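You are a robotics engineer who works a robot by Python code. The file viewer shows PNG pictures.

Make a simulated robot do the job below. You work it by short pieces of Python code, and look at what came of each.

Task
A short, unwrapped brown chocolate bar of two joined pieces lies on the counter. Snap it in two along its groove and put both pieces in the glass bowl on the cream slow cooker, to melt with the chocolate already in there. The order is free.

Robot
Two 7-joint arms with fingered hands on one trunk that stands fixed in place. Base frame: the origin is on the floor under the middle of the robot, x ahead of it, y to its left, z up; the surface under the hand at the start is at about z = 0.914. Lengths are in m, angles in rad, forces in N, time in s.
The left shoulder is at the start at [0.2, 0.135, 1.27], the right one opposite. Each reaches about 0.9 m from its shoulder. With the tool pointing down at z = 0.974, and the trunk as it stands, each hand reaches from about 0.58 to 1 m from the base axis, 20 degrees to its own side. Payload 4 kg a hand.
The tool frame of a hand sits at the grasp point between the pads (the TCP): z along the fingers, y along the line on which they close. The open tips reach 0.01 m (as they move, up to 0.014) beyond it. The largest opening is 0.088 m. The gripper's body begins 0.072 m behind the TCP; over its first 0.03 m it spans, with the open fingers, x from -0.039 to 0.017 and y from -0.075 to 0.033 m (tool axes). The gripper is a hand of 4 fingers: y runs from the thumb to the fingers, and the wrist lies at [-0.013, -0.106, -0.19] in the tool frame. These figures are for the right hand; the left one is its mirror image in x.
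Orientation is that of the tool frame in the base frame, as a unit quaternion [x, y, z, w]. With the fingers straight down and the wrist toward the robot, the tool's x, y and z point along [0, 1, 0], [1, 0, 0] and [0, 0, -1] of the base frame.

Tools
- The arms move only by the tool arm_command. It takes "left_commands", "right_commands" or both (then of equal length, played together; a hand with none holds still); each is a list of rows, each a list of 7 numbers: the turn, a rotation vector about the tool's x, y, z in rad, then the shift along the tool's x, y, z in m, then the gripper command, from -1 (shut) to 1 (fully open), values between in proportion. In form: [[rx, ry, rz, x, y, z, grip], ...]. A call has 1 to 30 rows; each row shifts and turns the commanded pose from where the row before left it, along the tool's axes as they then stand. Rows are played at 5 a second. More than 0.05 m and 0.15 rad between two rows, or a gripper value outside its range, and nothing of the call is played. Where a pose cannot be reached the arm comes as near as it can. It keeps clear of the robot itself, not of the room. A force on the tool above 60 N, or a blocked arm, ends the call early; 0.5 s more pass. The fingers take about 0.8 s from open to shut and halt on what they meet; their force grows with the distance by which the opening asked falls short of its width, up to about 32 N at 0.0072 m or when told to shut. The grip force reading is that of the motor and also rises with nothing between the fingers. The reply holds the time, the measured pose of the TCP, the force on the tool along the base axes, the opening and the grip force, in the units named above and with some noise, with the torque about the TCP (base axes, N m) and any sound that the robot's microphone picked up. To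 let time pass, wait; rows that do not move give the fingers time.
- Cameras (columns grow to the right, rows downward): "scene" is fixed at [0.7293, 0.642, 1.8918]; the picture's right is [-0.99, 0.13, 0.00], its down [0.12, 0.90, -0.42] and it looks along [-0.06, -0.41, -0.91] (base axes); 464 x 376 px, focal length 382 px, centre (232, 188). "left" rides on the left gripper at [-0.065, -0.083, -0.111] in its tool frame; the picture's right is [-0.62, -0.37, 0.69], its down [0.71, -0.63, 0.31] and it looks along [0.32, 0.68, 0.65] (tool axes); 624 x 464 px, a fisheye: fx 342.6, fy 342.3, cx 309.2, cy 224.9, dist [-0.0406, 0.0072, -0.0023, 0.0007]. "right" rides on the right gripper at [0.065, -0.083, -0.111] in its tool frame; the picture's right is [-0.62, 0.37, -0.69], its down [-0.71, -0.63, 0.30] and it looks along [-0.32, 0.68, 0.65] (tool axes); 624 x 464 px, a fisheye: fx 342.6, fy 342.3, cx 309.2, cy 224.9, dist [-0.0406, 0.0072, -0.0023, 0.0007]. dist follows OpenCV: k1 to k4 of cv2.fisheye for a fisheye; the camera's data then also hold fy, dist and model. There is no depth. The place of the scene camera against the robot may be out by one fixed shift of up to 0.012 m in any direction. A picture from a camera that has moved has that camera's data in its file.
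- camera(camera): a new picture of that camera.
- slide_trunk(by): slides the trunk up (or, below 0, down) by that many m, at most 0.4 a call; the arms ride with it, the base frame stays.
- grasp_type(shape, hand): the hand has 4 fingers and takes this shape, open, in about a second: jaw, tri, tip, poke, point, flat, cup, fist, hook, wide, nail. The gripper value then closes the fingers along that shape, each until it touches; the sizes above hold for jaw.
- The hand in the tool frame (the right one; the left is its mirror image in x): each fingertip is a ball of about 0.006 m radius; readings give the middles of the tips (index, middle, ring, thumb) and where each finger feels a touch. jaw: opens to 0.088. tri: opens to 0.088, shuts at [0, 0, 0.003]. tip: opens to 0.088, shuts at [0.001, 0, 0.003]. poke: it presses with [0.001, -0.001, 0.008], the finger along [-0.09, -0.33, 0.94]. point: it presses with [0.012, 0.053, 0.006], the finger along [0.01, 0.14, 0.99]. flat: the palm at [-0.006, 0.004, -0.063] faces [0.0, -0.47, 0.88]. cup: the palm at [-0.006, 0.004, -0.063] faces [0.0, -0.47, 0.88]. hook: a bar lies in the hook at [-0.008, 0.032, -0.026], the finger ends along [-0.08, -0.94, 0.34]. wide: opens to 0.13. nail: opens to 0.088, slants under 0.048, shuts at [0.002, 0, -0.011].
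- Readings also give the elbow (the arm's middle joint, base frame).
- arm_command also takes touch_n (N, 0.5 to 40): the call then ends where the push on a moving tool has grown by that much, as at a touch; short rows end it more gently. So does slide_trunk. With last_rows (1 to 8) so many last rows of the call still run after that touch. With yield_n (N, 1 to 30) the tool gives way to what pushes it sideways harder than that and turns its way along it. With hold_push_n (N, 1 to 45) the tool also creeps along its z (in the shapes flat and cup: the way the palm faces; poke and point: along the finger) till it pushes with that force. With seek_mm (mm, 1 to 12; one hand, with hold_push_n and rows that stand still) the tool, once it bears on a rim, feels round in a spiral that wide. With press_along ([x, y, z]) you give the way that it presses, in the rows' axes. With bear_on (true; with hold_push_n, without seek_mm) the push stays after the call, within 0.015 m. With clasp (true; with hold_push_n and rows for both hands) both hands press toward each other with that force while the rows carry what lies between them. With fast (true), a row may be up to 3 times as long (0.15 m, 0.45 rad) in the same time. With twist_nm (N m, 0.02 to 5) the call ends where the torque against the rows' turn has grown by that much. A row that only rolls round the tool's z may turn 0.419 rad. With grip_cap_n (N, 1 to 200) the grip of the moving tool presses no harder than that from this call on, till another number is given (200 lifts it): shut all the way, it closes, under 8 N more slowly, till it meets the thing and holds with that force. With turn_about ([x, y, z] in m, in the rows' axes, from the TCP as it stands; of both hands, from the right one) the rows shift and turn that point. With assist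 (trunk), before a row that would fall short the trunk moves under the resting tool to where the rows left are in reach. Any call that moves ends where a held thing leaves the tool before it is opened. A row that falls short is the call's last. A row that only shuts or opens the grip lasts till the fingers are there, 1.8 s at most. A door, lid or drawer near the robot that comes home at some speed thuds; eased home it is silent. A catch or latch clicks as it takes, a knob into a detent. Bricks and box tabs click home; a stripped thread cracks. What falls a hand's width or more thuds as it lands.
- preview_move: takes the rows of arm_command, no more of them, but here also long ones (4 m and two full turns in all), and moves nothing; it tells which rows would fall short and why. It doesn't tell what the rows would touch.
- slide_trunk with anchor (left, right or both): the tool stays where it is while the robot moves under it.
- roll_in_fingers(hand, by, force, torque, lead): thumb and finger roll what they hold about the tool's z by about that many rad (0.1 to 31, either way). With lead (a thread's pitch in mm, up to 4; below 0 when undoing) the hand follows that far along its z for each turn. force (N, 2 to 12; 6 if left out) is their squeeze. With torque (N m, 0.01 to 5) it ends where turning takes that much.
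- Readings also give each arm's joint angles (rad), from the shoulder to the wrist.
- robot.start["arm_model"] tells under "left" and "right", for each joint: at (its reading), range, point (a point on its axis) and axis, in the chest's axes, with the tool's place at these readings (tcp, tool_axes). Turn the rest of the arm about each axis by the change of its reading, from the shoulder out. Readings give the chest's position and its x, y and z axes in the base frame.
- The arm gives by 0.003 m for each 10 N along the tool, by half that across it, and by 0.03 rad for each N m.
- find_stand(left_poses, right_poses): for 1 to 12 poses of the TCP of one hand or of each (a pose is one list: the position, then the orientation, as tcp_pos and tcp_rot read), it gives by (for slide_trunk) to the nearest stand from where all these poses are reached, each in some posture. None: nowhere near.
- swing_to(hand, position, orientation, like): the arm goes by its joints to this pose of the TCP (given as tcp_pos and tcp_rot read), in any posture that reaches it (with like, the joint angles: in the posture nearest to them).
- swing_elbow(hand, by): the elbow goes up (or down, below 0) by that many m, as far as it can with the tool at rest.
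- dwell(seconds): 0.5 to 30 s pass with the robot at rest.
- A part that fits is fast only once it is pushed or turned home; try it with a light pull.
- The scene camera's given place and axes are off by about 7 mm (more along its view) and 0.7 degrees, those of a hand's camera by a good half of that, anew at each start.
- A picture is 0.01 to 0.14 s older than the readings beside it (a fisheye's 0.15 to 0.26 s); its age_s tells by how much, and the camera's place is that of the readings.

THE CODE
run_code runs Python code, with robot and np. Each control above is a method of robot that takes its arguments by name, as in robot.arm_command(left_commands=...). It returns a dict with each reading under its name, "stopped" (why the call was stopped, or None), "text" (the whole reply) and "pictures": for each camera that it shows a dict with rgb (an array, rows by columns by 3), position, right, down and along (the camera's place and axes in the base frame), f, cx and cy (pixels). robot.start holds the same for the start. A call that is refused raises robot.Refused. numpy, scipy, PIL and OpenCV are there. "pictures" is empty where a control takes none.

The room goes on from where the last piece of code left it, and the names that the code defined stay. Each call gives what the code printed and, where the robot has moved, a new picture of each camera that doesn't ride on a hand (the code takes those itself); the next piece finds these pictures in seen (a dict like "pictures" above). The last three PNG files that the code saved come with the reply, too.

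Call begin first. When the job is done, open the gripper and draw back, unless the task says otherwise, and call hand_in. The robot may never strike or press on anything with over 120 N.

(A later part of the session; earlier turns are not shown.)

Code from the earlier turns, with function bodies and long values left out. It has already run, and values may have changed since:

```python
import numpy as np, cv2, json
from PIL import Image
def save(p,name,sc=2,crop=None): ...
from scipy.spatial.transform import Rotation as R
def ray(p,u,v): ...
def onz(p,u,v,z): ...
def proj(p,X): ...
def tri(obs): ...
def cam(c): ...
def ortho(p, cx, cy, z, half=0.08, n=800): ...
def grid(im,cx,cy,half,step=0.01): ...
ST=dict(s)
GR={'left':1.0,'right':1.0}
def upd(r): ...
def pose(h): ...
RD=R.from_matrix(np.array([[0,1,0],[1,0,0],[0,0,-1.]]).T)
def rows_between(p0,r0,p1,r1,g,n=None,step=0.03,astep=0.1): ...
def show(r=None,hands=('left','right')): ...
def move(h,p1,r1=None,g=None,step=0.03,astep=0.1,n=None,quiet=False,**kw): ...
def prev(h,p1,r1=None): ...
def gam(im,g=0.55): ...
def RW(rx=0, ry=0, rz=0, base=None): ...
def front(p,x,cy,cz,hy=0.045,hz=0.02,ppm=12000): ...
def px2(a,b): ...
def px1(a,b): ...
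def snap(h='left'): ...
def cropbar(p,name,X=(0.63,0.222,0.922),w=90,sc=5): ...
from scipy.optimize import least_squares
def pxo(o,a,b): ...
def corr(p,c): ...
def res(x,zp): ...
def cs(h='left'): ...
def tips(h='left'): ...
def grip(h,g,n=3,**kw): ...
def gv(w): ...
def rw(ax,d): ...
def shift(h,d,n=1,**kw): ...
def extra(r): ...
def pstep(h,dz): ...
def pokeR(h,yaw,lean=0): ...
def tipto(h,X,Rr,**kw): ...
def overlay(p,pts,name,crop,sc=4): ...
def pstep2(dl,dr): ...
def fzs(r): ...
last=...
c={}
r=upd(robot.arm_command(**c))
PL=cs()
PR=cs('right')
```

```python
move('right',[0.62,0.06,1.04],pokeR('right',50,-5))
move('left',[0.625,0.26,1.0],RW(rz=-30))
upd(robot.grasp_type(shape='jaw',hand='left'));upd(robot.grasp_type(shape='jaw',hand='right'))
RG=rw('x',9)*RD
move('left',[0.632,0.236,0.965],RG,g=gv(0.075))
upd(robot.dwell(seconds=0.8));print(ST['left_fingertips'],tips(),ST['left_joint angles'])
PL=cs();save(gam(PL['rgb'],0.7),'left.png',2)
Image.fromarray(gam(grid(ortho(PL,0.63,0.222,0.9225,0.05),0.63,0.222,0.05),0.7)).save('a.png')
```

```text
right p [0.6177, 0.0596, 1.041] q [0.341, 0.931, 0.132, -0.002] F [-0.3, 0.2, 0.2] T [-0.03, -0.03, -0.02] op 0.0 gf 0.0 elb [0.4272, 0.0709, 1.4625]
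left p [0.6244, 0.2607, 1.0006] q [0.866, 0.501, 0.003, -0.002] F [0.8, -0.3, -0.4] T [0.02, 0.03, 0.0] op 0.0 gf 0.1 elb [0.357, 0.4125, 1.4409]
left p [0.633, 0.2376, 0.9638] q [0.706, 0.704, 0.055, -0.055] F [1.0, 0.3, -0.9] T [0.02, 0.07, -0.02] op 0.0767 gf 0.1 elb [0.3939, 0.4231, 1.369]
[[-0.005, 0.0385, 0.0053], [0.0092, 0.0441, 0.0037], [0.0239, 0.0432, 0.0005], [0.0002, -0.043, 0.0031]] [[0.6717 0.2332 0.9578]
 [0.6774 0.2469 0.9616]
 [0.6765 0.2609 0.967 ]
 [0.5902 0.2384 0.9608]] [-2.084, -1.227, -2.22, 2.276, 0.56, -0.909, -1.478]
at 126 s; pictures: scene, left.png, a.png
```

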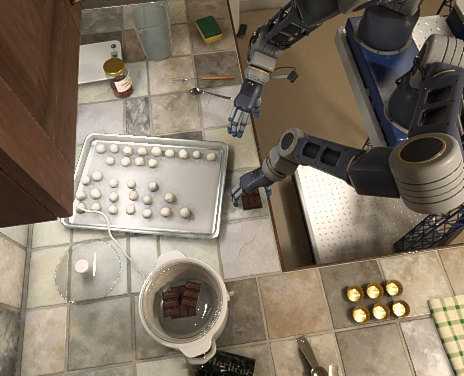

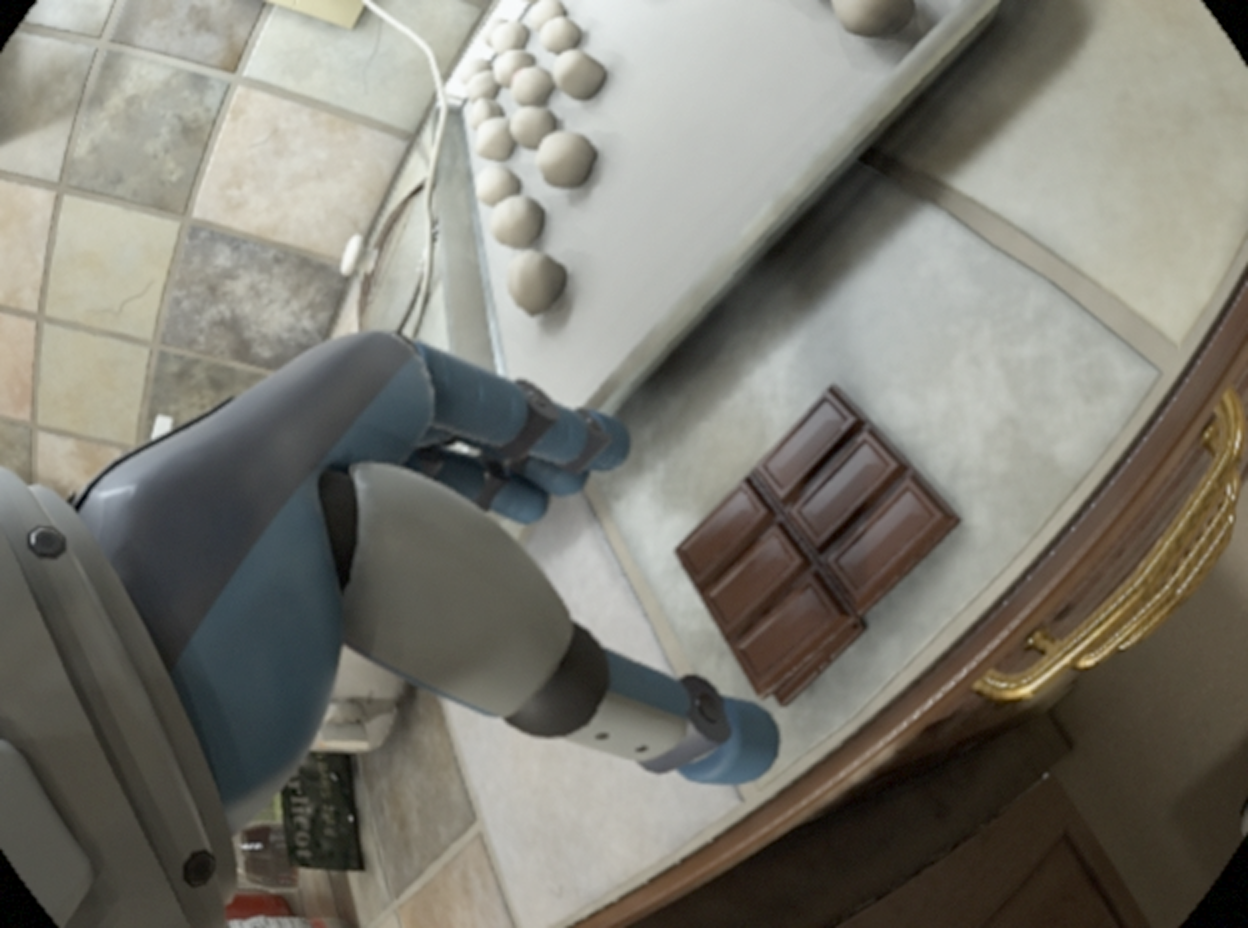

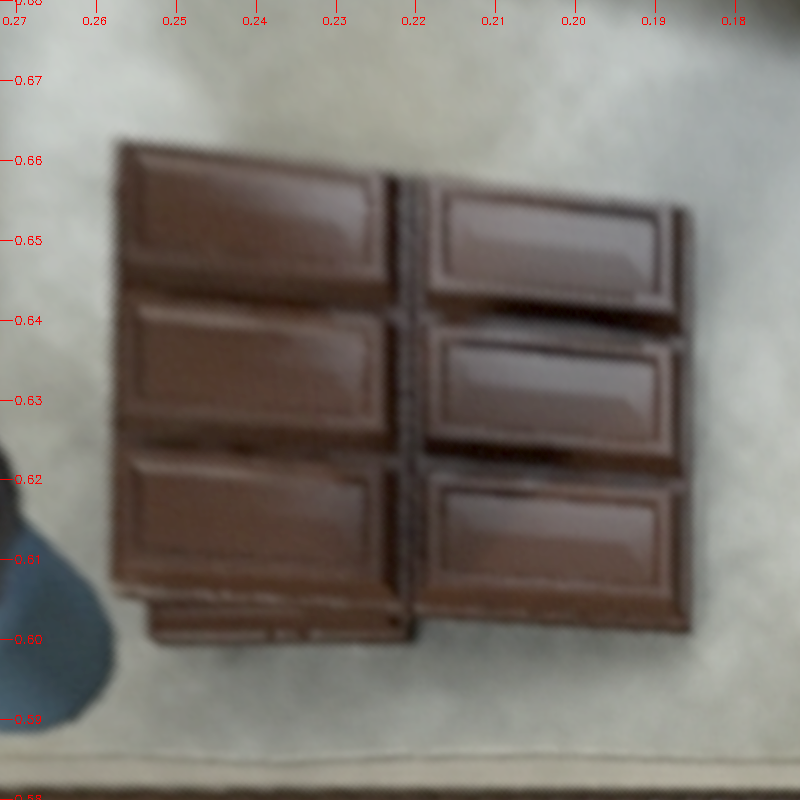

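```python
def goto(h,X,Rr,it=2,**kw):
    for i in range(it):
        r=move(h,X,Rr,quiet=True,**kw)
        if r.get('stopped'): print('STOPPED',r['stopped']);break
        upd(robot.dwell(seconds=0.5))
    show(None,(h,))
GR['left']=gv(0.069)
goto('left',[0.633,0.235,0.945],RG)
print(ST['left_fingertips'])
r=move('left',[0.633,0.235,0.9278],RG,step=0.004,touch_n=3)
PL=cs();print(tips(),ST['left_fingertips']);save(gam(PL['rgb'],0.7),'a.png',4,(250,160,480,420))
```

```text
left p [0.6339, 0.2346, 0.9452] q [0.703, 0.706, 0.058, -0.057] F [0.0, 0.1, 0.2] T [0.01, 0.01, 0.03] op 0.07 gf 0.0 elb [0.4028, 0.4265, 1.3455]
[[-0.0049, 0.0402, 0.0029], [0.0089, 0.0404, 0.0036], [0.0224, 0.0409, 0.0], [0.0001, -0.041, 0.0035]]
left p [0.6332, 0.236, 0.9286] q [0.707, 0.703, 0.053, -0.054] F [-0.5, -1.0, 0.5] T [-0.03, 0.02, 0.0] op 0.07 gf 0.0 elb [0.4007, 0.4281, 1.332]
[[0.6731 0.2314 0.9245]
 [0.6733 0.2451 0.9259]
 [0.6739 0.2579 0.9315]
 [0.5919 0.2369 0.9248]] [[-0.0049, 0.0402, 0.0029], [0.0089, 0.0404, 0.0036], [0.0224, 0.0409, 0.0], [0.0001, -0.041, 0.0035]]
at 130 s; pictures: scene, a.png
```

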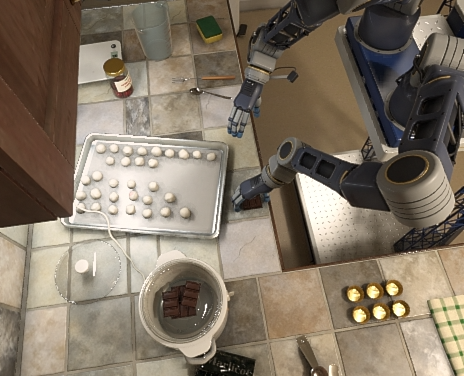

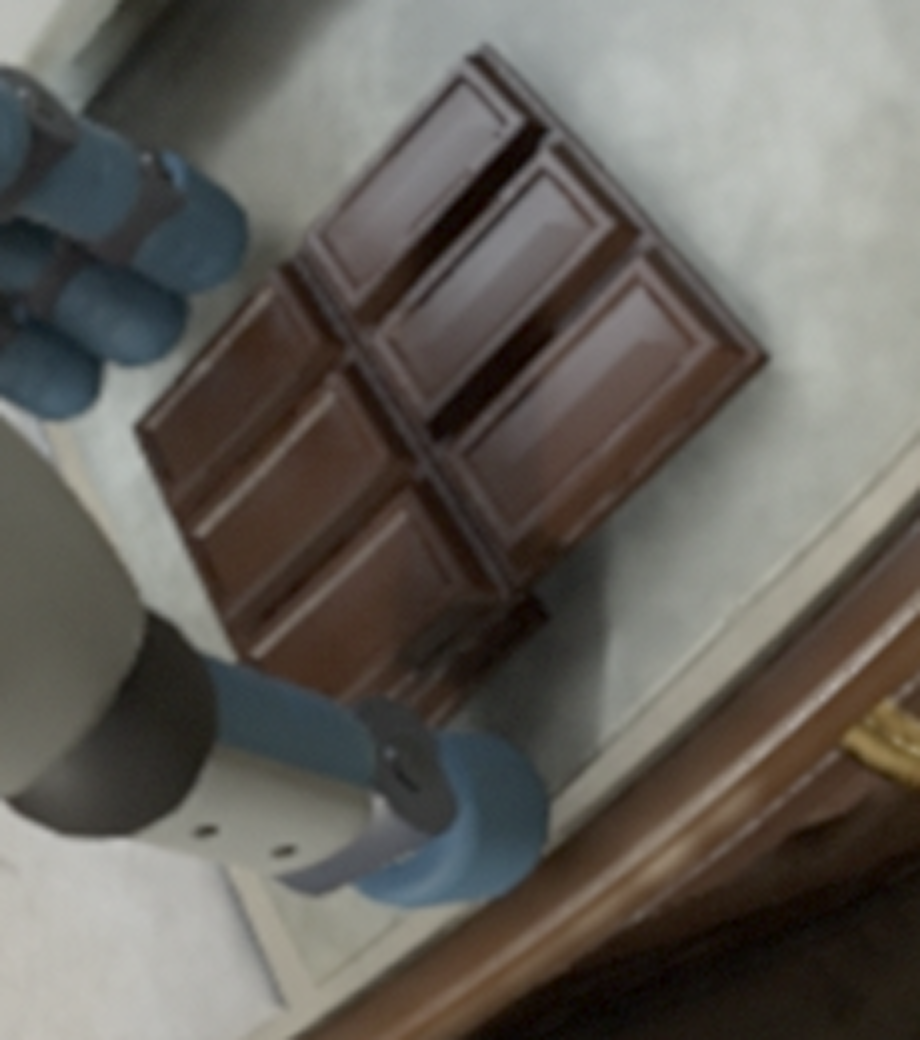

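```python
shift('left',[0,-0.001,-0.0008])
r=grip('left',gv(0.058),n=2)
r=grip('left',-1,n=5,grip_cap_n=12);print(extra(r),ST['left_fingertips'])
PL=cs();save(gam(PL['rgb'],0.7),'a.png',4,(250,160,480,420))
```

```text
left p [0.6312, 0.2356, 0.9266] q [0.707, 0.703, 0.053, -0.054] F [-0.3, -0.3, 0.2] T [0.0, 0.02, -0.01] op 0.07 gf 0.0 elb [0.4037, 0.4285, 1.3288]
left p [0.6312, 0.2357, 0.9267] q [0.707, 0.703, 0.053, -0.054] F [-0.2, -0.6, 0.0] T [0.0, 0.0, 0.02] op 0.0562 gf 0.0 elb [0.4037, 0.4285, 1.3288]
left p [0.6313, 0.2356, 0.9267] q [0.707, 0.703, 0.053, -0.054] F [-0.4, -0.1, 0.5] T [-0.02, 0.0, -0.02] op 0.048 gf 12.0 elb [0.4037, 0.4285, 1.3288]
{'left_touch': [[-0.0046, 0.0266, 0.0038], [0.0087, 0.0276, 0.0028], None, [0.0004, -0.0272, 0.0026]]} [[-0.0052, 0.0294, 0.0033], [0.0089, 0.0309, 0.0036], [0.0236, 0.0252, -0.0007], [0.0003, -0.0309, 0.003]]
at 134 s; pictures: scene, a.png
```

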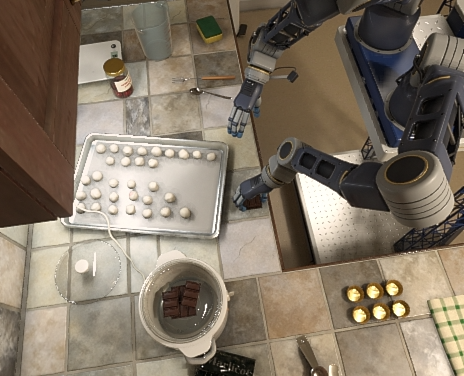

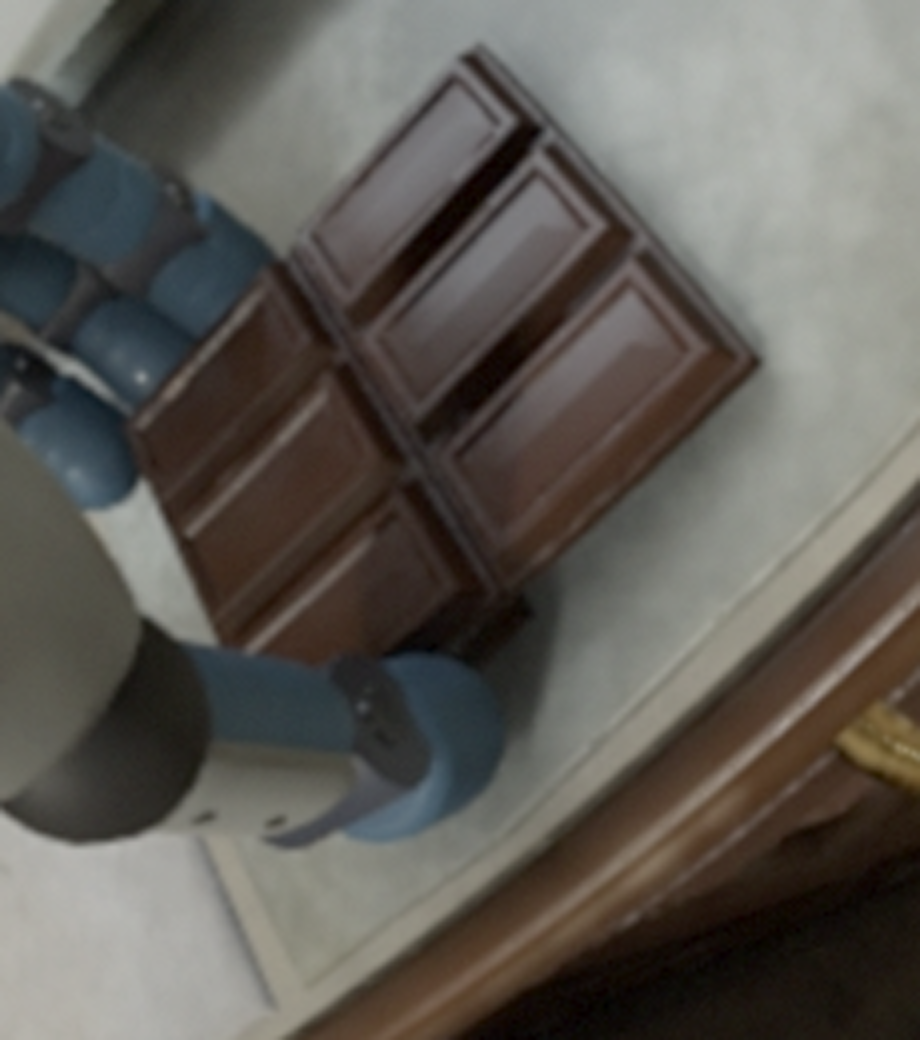

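```python
r=shift('left',[0,0,0.012],n=4);print(extra(r))
r=shift('left',[0,0,0.03],n=4);print(extra(r))
PL=cs();PR=cs('right');save(gam(PL['rgb'],0.7),'left.png',2);save(gam(PR['rgb'],0.8),'right.png',2)
```

```text
left p [0.6315, 0.2349, 0.9387] q [0.707, 0.703, 0.053, -0.054] F [-0.5, -0.2, -0.3] T [-0.01, -0.03, -0.04] op 0.048 gf 12.0 elb [0.4029, 0.4278, 1.3385]
{'left_touch': [[-0.005, 0.0272, 0.0033], [0.009, 0.0271, 0.0029], None, [0.0002, -0.0271, 0.0028]]}
left p [0.6319, 0.2338, 0.9696] q [0.707, 0.703, 0.053, -0.054] F [0.2, -1.1, 0.0] T [-0.02, 0.0, 0.0] op 0.0471 gf 11.5 elb [0.3943, 0.4223, 1.3718]
{'left_touch': [[-0.0043, 0.0277, 0.0035], [0.0093, 0.0274, 0.0032], None, [-0.0007, -0.0274, 0.0019]]}
at 137 s; pictures: scene, left.png, right.png
```

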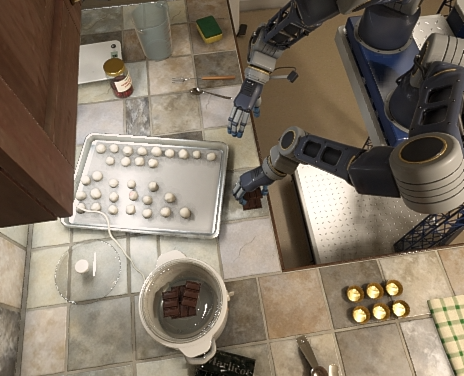

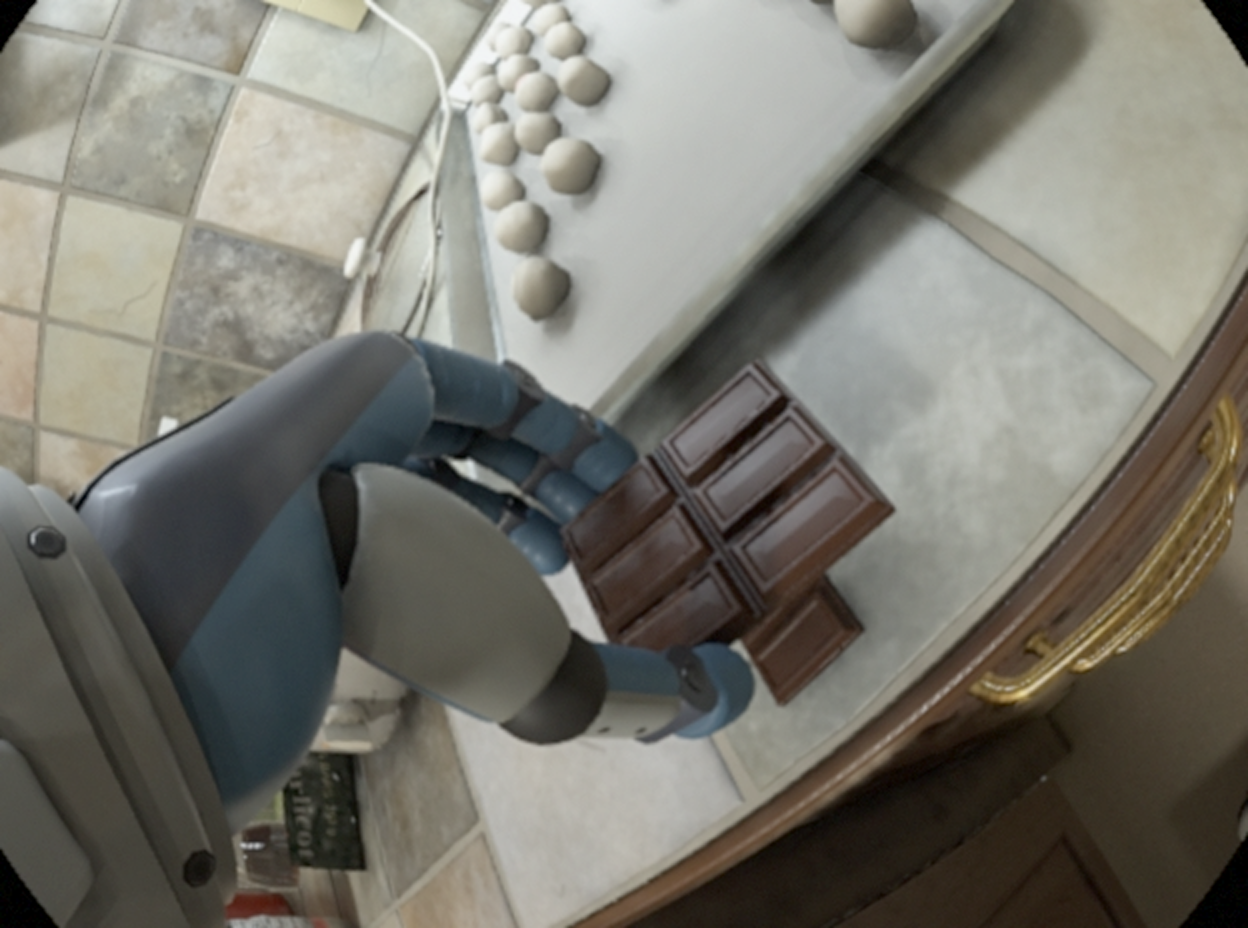

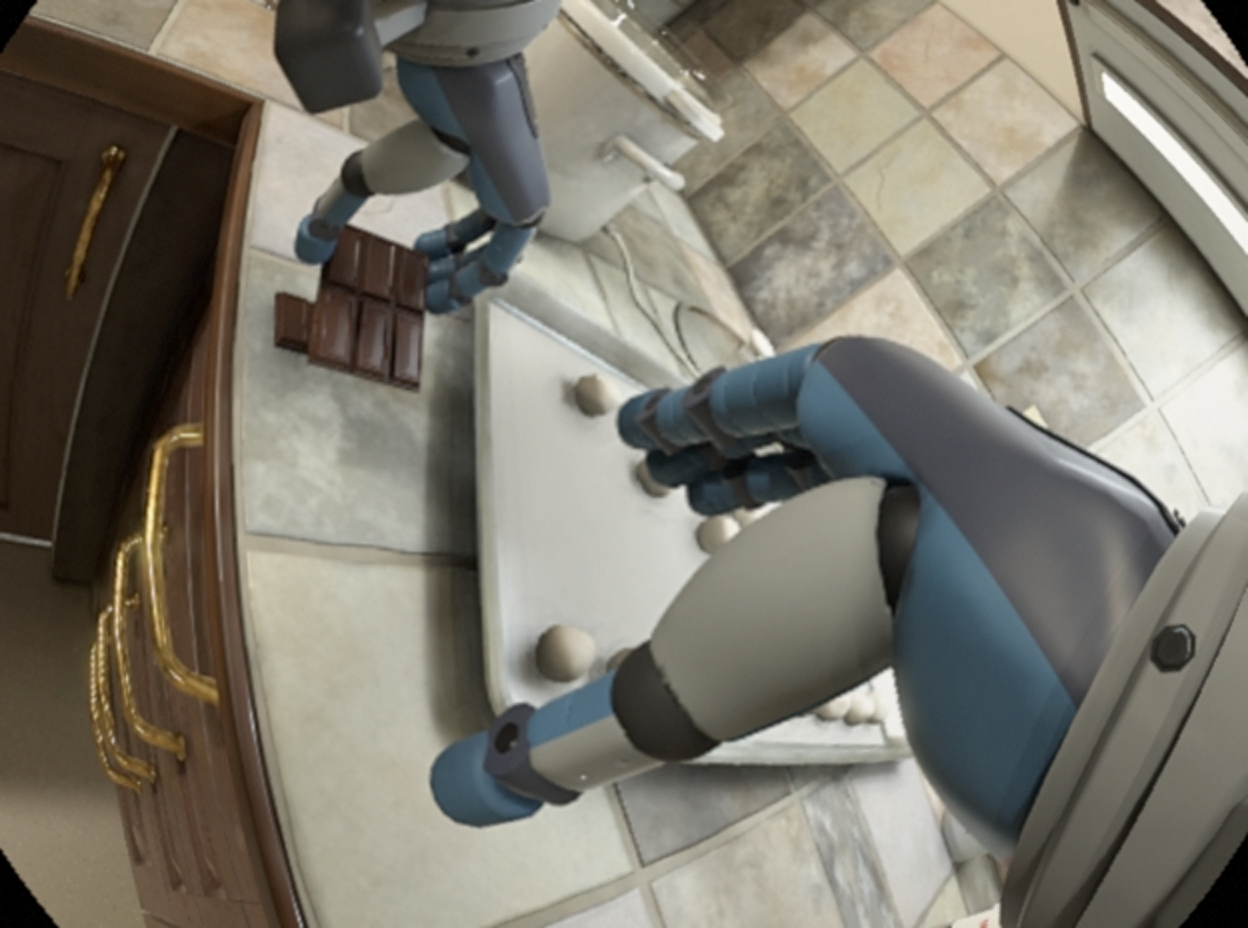

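```python
# bar frame in left tool: groove centre
pL,rL=pose('left')
def bar_in_tool(P,uvs,zt):
    out=[]
    for u,v in uvs:
        d=rL.inv().apply(ray(P,u,v));o=rL.inv().apply(P['position']-pL);out.append(o+d*(zt-o[2])/d[2])
    return np.array(out).round(4)
print(bar_in_tool(PL,[(757/2,360/2),(895/2,510/2),(562/2,532/2),(655/2,455/2),(760/2,612/2)],0.003))
def Rax(y,z):
    y=np.array(y,float);z=np.array(z,float);return R.from_matrix(np.stack([np.cross(y,z),y,z],1))
def cfg(G,t,phi,yaw=0):
    RLt=rw('z',yaw)*rw('x',-t)*RD
    M=RLt.as_matrix();a=-M[:,0];n=-M[:,2];w=M[:,1]
    pl=np.array(G)-0.0135*a+0.003*n
    zR=-a*np.cos(np.radians(phi))+w*np.sin(np.radians(phi))
    RRt=Rax(n,zR);pr=np.array(G)+0.013*a-0.008*w-0.003*zR
    return pl,RLt,pr,RRt
for t,phi in((40,45),(50,40),(45,25)):
    pl,RLt,pr,RRt=cfg([0.645,0.16,0.99],t,phi)
    print(t,phi,pl.round(3),pr.round(3));prev('left',pl,RLt);prev('right',pr,RRt)
```

```text
[[-0.05    0.0185  0.003 ]
 [-0.0508 -0.0321  0.003 ]
 [ 0.0186  0.0287  0.003 ]
 [-0.0161  0.0224  0.003 ]
 [-0.0172 -0.0279  0.003 ]]
40 45 [0.645 0.172 0.984] [0.635 0.148 1.   ]
every row is in reach
left fingertips at the last pose, as now bent (base frame): [[0.676, 0.168, 0.983], [0.676, 0.178, 0.975], [0.67, 0.191, 0.968], [0.614, 0.172, 0.981]]
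every row is in reach
right fingertips at the last pose, as now bent (base frame): [[0.634, 0.183, 1.034], [0.644, 0.176, 1.04], [0.652, 0.167, 1.048], [0.636, 0.116, 0.96]]
50 40 [0.645 0.171 0.982] [0.635 0.15  1.002]
every row is in reach
left fingertips at the last pose, as now bent (base frame): [[0.676, 0.167, 0.982], [0.676, 0.176, 0.972], [0.67, 0.187, 0.964], [0.614, 0.17, 0.98]]
every row is in reach
right fingertips at the last pose, as now bent (base frame): [[0.633, 0.19, 1.029], [0.645, 0.185, 1.036], [0.653, 0.178, 1.045], [0.636, 0.112, 0.969]]
45 25 [0.645 0.172 0.983] [0.636 0.149 1.001]
every row is in reach
left fingertips at the last pose, as now bent (base frame): [[0.676, 0.168, 0.983], [0.676, 0.177, 0.973], [0.67, 0.189, 0.966], [0.614, 0.171, 0.981]]
every row is in reach
right fingertips at the last pose, as now bent (base frame): [[0.633, 0.186, 1.033], [0.646, 0.182, 1.036], [0.657, 0.177, 1.043], [0.637, 0.114, 0.965]]
at 137 s; pictures: scene
```

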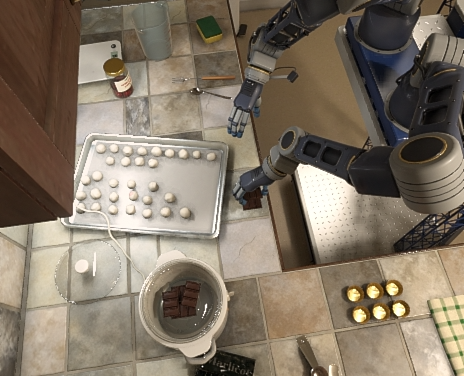

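```python
r=grip('left',-1,n=4,grip_cap_n=200);print(extra(r),ST['left_fingertips'])
G0=np.array([0.645,0.18,0.99])
pl,RLt,pr,RRt=cfg(G0,42,42)
goto('left',pl,RLt,astep=0.08)
GR['right']=gv(0.045)
goto('right',pr-0.06*RRt.apply([0,0,1]),RRt,step=0.02)
PL=cs();PR=cs('right');save(gam(PL['rgb'],0.7),'left.png',2);save(gam(PR['rgb'],0.8),'right.png',2)
print(ST['left_joint angles'],ST['right_joint angles'])
```

```text
left p [0.632, 0.2338, 0.9695] q [0.707, 0.703, 0.053, -0.054] F [0.4, 0.3, -0.4] T [0.03, -0.03, -0.02] op 0.0398 gf 32.5 elb [0.3943, 0.4223, 1.3718]
{'left_touch': [[-0.0057, 0.0285, 0.0028], [0.0087, 0.0274, 0.0022], None, [0.0011, -0.026, 0.0018]]} [[-0.006, 0.0307, 0.004], [0.0089, 0.0309, 0.0036], [0.0234, 0.0238, 0.0], [0.0016, -0.0291, 0.002]]
left p [0.6458, 0.1929, 0.9812] q [0.659, 0.661, -0.254, 0.253] F [-0.2, -0.5, 0.4] T [0.02, -0.01, -0.02] op 0.0392 gf 32.3 elb [0.3243, 0.4744, 1.3066]
right p [0.5938, 0.1357, 1.0303] q [0.148, 0.852, 0.38, 0.328] F [0.6, -0.2, 0.2] T [0.01, -0.02, 0.01] op 0.0451 gf 0.0 elb [0.5065, 0.0379, 1.3599]
[-1.834, -1.405, -2.187, 2.047, 0.703, -0.012, -1.431] [-0.538, 1.21, -0.215, 2.257, -0.576, -1.997, -0.463]
at 148 s; pictures: scene, left.png, right.png
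```

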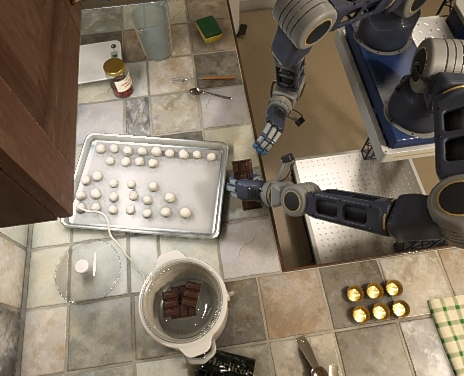

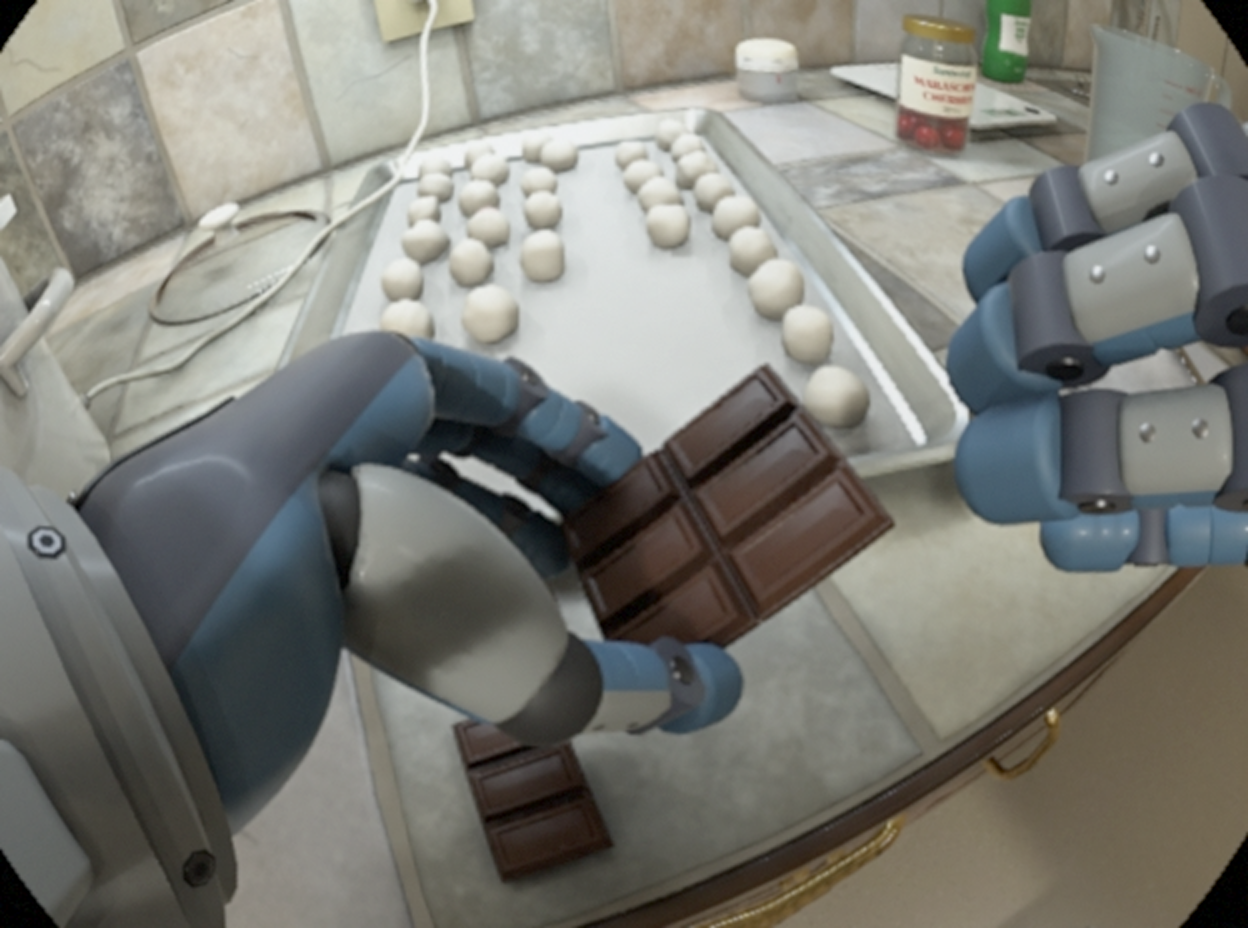

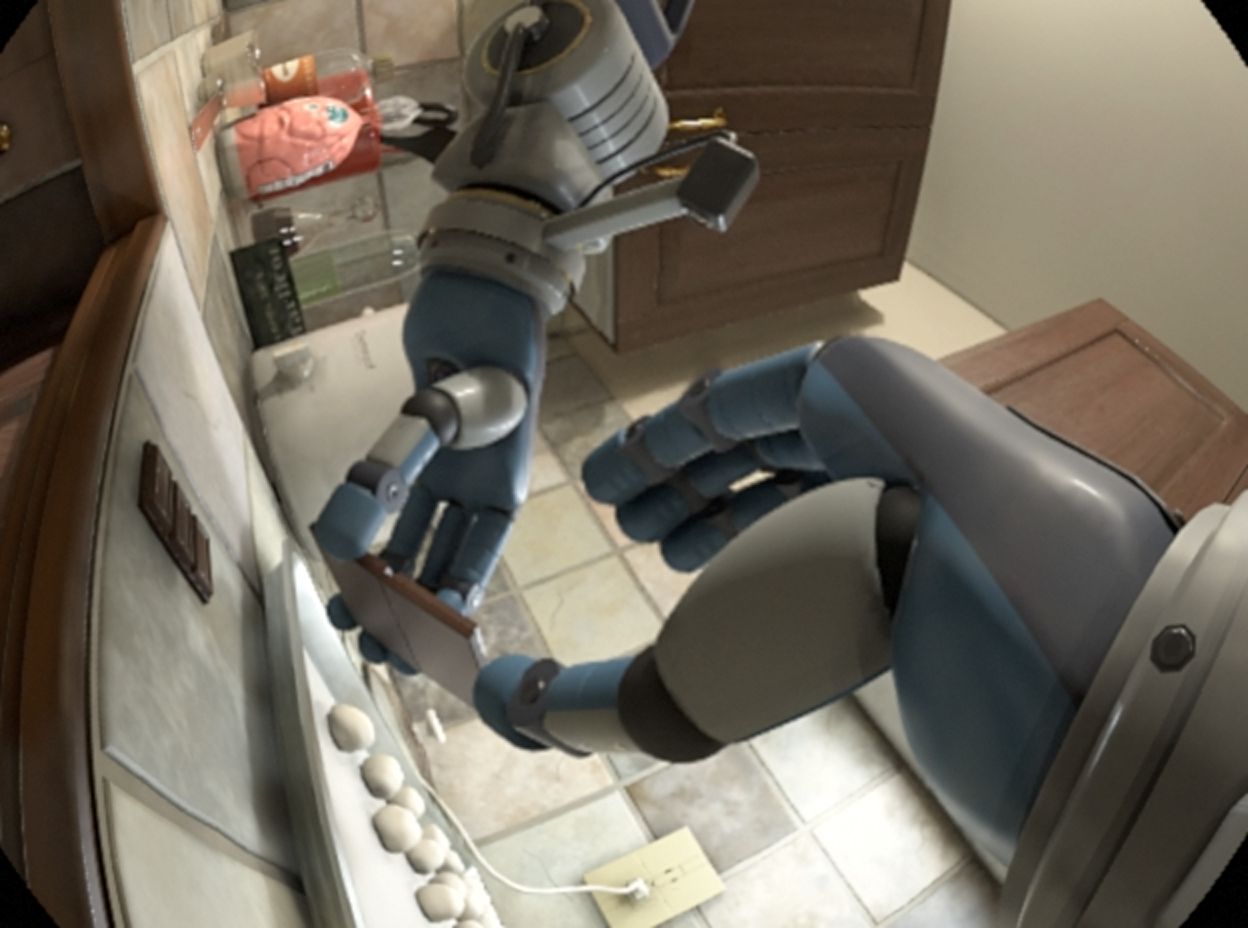

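```python
# bar frame: x = along the bar toward the free (right) half, y = width (far side +), z = top normal; origin groove centre at top of base
def fitbar(obs,x0):
    def rs(x):
        Rb=R.from_rotvec(x[3:]);out=[]
        for P,X,uv,w in obs: out+=list(w*(proj(P,x[:3]+Rb.apply(X))[0]-np.array(uv)/2))
        return out
    ff=least_squares(rs,x0);return ff.x[:3],R.from_rotvec(ff.x[3:]),np.round(ff.fun,1)
HL,HW=0.0337,0.0272
pL,rL=pose('left');M=rL.as_matrix()
Rb0=R.from_matrix(np.stack([-M[:,0],M[:,1],-M[:,2]],1));print(np.linalg.det(np.stack([-M[:,0],M[:,1],-M[:,2]],1)))
obs=[(PL,[HL,HW,0],(767,365),1),(PL,[HL,-HW,0],(895,522),1),(PL,[0,-HW,0],(760,620),1),(PL,[0,HW,0],(664,447),1),(PL,[-HL,HW,0],(563,520),0.5)]
Gb,Rb,e=fitbar(obs,np.r_[G0,Rb0.as_rotvec()]);print(Gb,rL.inv().apply(Gb-pL),np.degrees((Rb0.inv()*Rb).as_rotvec()),e)
cor=np.array([[a,b,c] for a in(-HL,0,HL) for b in(-HW,HW) for c in(0,-0.003)])
overlay(PR,Gb+Rb.apply(cor),'a.png',(140,220,300,380),6)
overlay(PL,Gb+Rb.apply(cor),'b.png',(270,170,460,350),5)
```

```text
0.9999999999999997
[0.64544351 0.17691123 0.98816733] [-1.65203023e-02 -5.27640140e-05  5.42955917e-03] [-0.86474084 12.23539902 -2.5456485 ] [ 0.9 -0.3 -0.6  0.2  0.3 -0.3 -0.6 -0.1 -0.2  1. ]
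at 148 s; pictures: a.png, b.png
```

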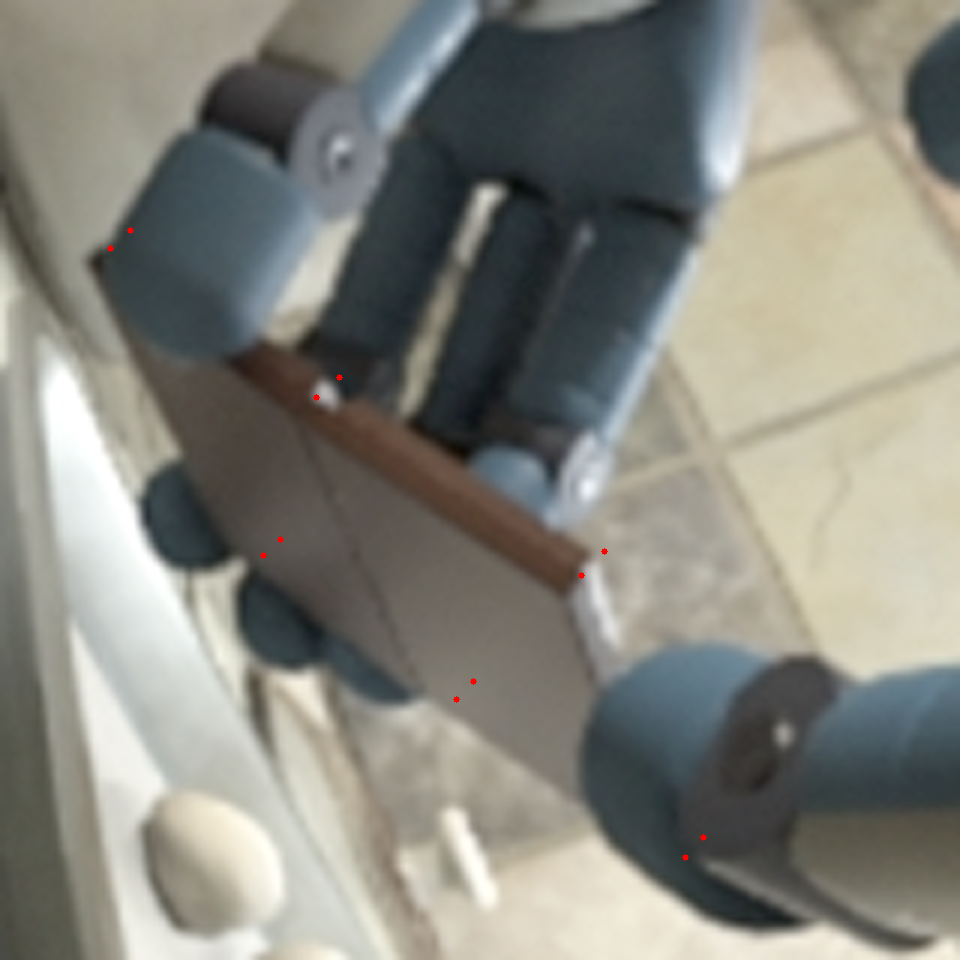

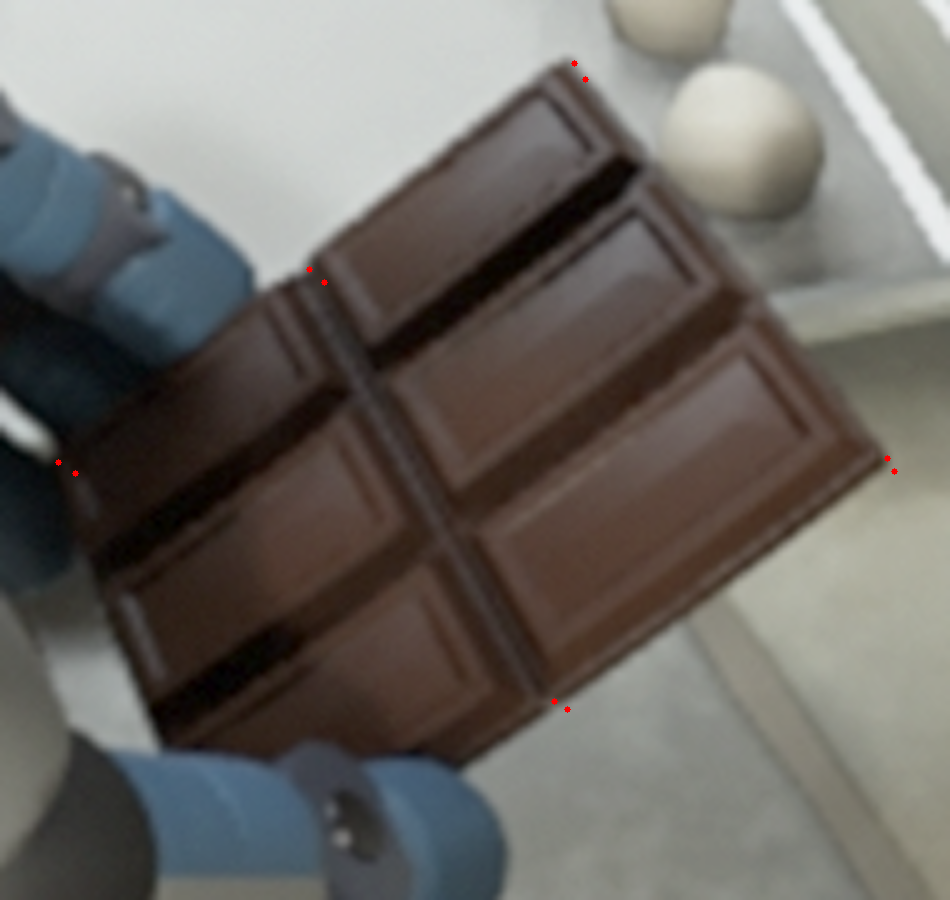

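```python
BT=(rL.inv().apply(Gb-pL),rL.inv()*Rb)   # bar in left tool
def barL():
    p,r=pose('left');return p+r.apply(BT[0]),r*BT[1]
Rn=rw('x',-12)*RLt
goto('left',G0-Rn.apply(BT[0]),Rn)
r=upd(robot.swing_elbow(hand='right',by=-0.1));show(r,('right',));print(ST['right_joint angles'],ST['left_joint angles'])
Gb,Rb=barL();print(Gb,Rb.as_matrix().round(2))
def rgrip(Gb,Rb,phi,a0=0.013,w0=-0.008):
    a,w,n=Rb.as_matrix().T
    zR=-a*np.cos(np.radians(phi))+w*np.sin(np.radians(phi))
    return Gb+a0*a+w0*w-0.003*zR,Rax(n,zR)
pr,RRt=rgrip(Gb,Rb,42);prev('right',pr,RRt)
```

```text
left p [0.6437, 0.1928, 0.9804] q [0.626, 0.632, -0.322, 0.323] F [-0.3, -0.1, -0.8] T [-0.01, -0.02, -0.02] op 0.0391 gf 31.8 elb [0.3157, 0.4787, 1.2834]
right p [0.5951, 0.1343, 1.0285] q [0.144, 0.853, 0.38, 0.326] F [0.0, -0.6, 0.1] T [0.0, 0.01, 0.01] op 0.0451 gf 0.1 elb [0.5281, -0.2856, 1.2628]
[0.499, 1.532, 0.733, 2.236, -1.054, -1.096, -1.246] [-1.831, -1.473, -2.262, 1.95, 0.771, 0.225, -1.445]
[0.64388922 0.17864885 0.99034502] [[-0.04  1.    0.01]
 [-0.74 -0.03  0.67]
 [ 0.67  0.02  0.74]]
every row is in reach
right fingertips at the last pose, as now bent (base frame): [[0.632, 0.192, 1.019], [0.642, 0.184, 1.026], [0.649, 0.175, 1.034], [0.634, 0.15, 0.98]]
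at 153 s; pictures: scene
```

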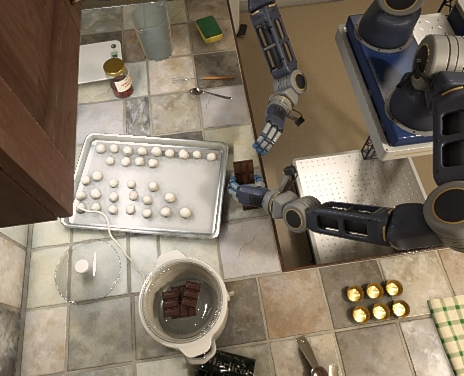

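```python
GR['right']=gv(0.03)
goto('right',pr-0.045*RRt.apply([0,0,1]),RRt,step=0.01,it=1)
r=move('right',pr,RRt,step=0.006,touch_n=3);print(extra(r))
PL=cs();PR=cs('right');save(gam(PL['rgb'],0.7),'left.png',2);save(gam(PR['rgb'],0.8),'right.png',2)
Gb,Rb=barL();print(Rb.inv().apply(tips('right')-Gb).round(4))
```

```text
right p [0.6011, 0.1437, 1.0228] q [0.153, 0.848, 0.375, 0.343] F [-0.7, 0.5, -0.4] T [0.0, 0.0, 0.02] op 0.0276 gf 0.1 elb [0.5329, -0.2773, 1.2496]
right p [0.6347, 0.1689, 1.0017] q [0.157, 0.846, 0.376, 0.343] F [-0.5, -0.6, 0.1] T [0.01, 0.05, 0.04] op 0.0293 gf 0.0 elb [0.543, -0.2483, 1.2363]
{'left_touch': [[-0.006, 0.0279, 0.0031], [0.01, 0.0271, 0.0026], None, [-0.0011, -0.0259, 0.0032]]}
[[ 0.0083 -0.0093  0.0224]
 [ 0.0188  0.0009  0.023 ]
 [ 0.0306  0.0086  0.0237]
 [ 0.0135 -0.0072 -0.0195]]
at 158 s; pictures: scene, left.png, right.png
```

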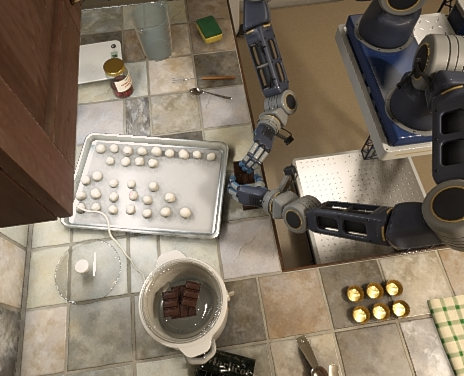

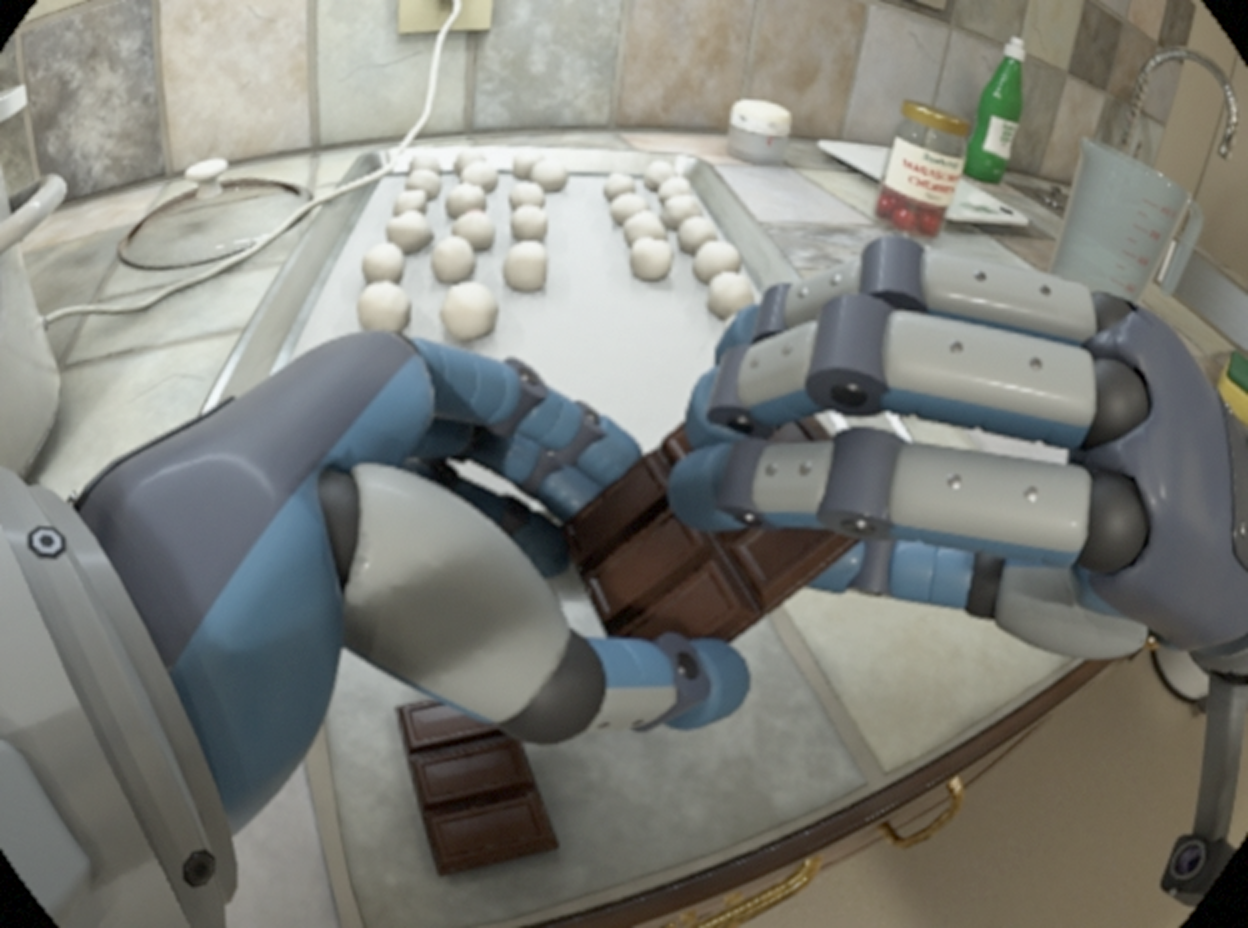

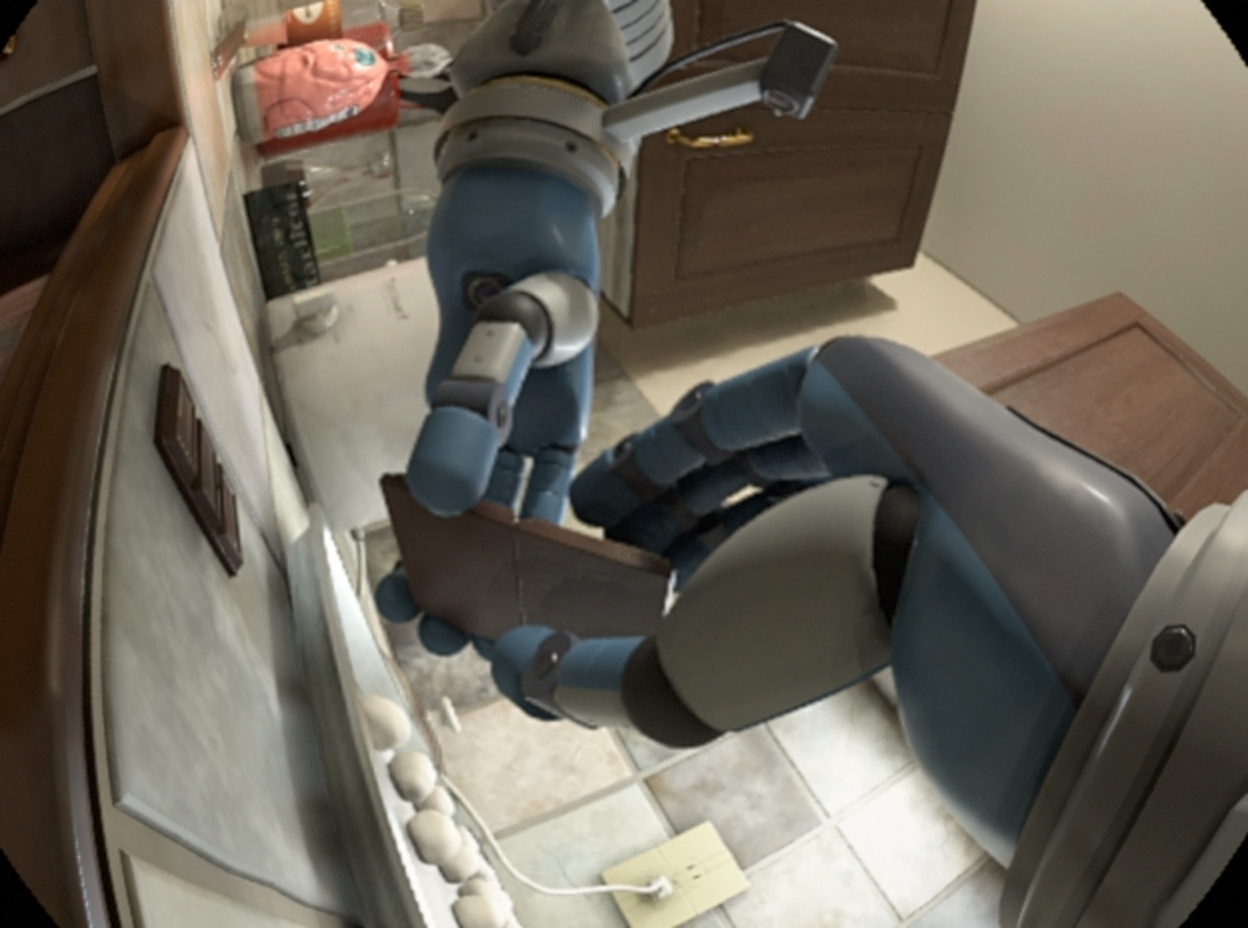

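```python
shift('right',Rb.apply([-0.0015,0,-0.0015]))
r=grip('right',gv(0.012),n=2)
r=grip('right',-1,n=5,grip_cap_n=200);print(extra(r),ST['right_fingertips']);show(None,('left',))
PL=cs();PR=cs('right');save(gam(PL['rgb'],0.7),'a.png',4,(250,140,480,380));save(gam(PR['rgb'],0.7),'b.png',4,(160,170,380,390))
```

```text
right p [0.633, 0.1696, 0.9985] q [0.157, 0.846, 0.376, 0.343] F [-1.0, 0.4, -0.2] T [-0.02, -0.02, 0.02] op 0.0293 gf 0.0 elb [0.5435, -0.2462, 1.2309]
right p [0.6331, 0.1696, 0.9985] q [0.157, 0.846, 0.376, 0.343] F [0.1, -0.3, 0.1] T [0.0, 0.01, -0.01] op 0.0126 gf 0.1 elb [0.5435, -0.2462, 1.2309]
right p [0.6337, 0.1678, 0.999] q [0.156, 0.846, 0.376, 0.344] F [0.7, -0.7, 0.4] T [-0.03, -0.08, 0.06] op 0.0 gf 32.2 elb [0.5435, -0.2462, 1.2309]
{'left_touch': [[-0.0036, 0.0284, 0.0025], [0.0094, 0.0286, 0.0036], None, [0.0, -0.0257, 0.0025]], 'right_touch': [[0.0061, 0.0028, 0.0039], [-0.006, 0.0012, 0.0027], [-0.0227, -0.0002, 0.0003], [0.0012, -0.0044, 0.0011]]} [[0.0048, 0.0043, 0.0043], [-0.0056, 0.0037, 0.0034], [-0.0233, 0.0036, 0.0004], [0.0009, -0.0072, 0.0016]]
left p [0.643, 0.1932, 0.9795] q [0.627, 0.632, -0.323, 0.321] F [-0.5, -0.2, -0.8] T [0.01, 0.02, -0.04] op 0.0393 gf 31.8 elb [0.3254, 0.4746, 1.2921]
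at 162 s; pictures: scene, a.png, b.png
```

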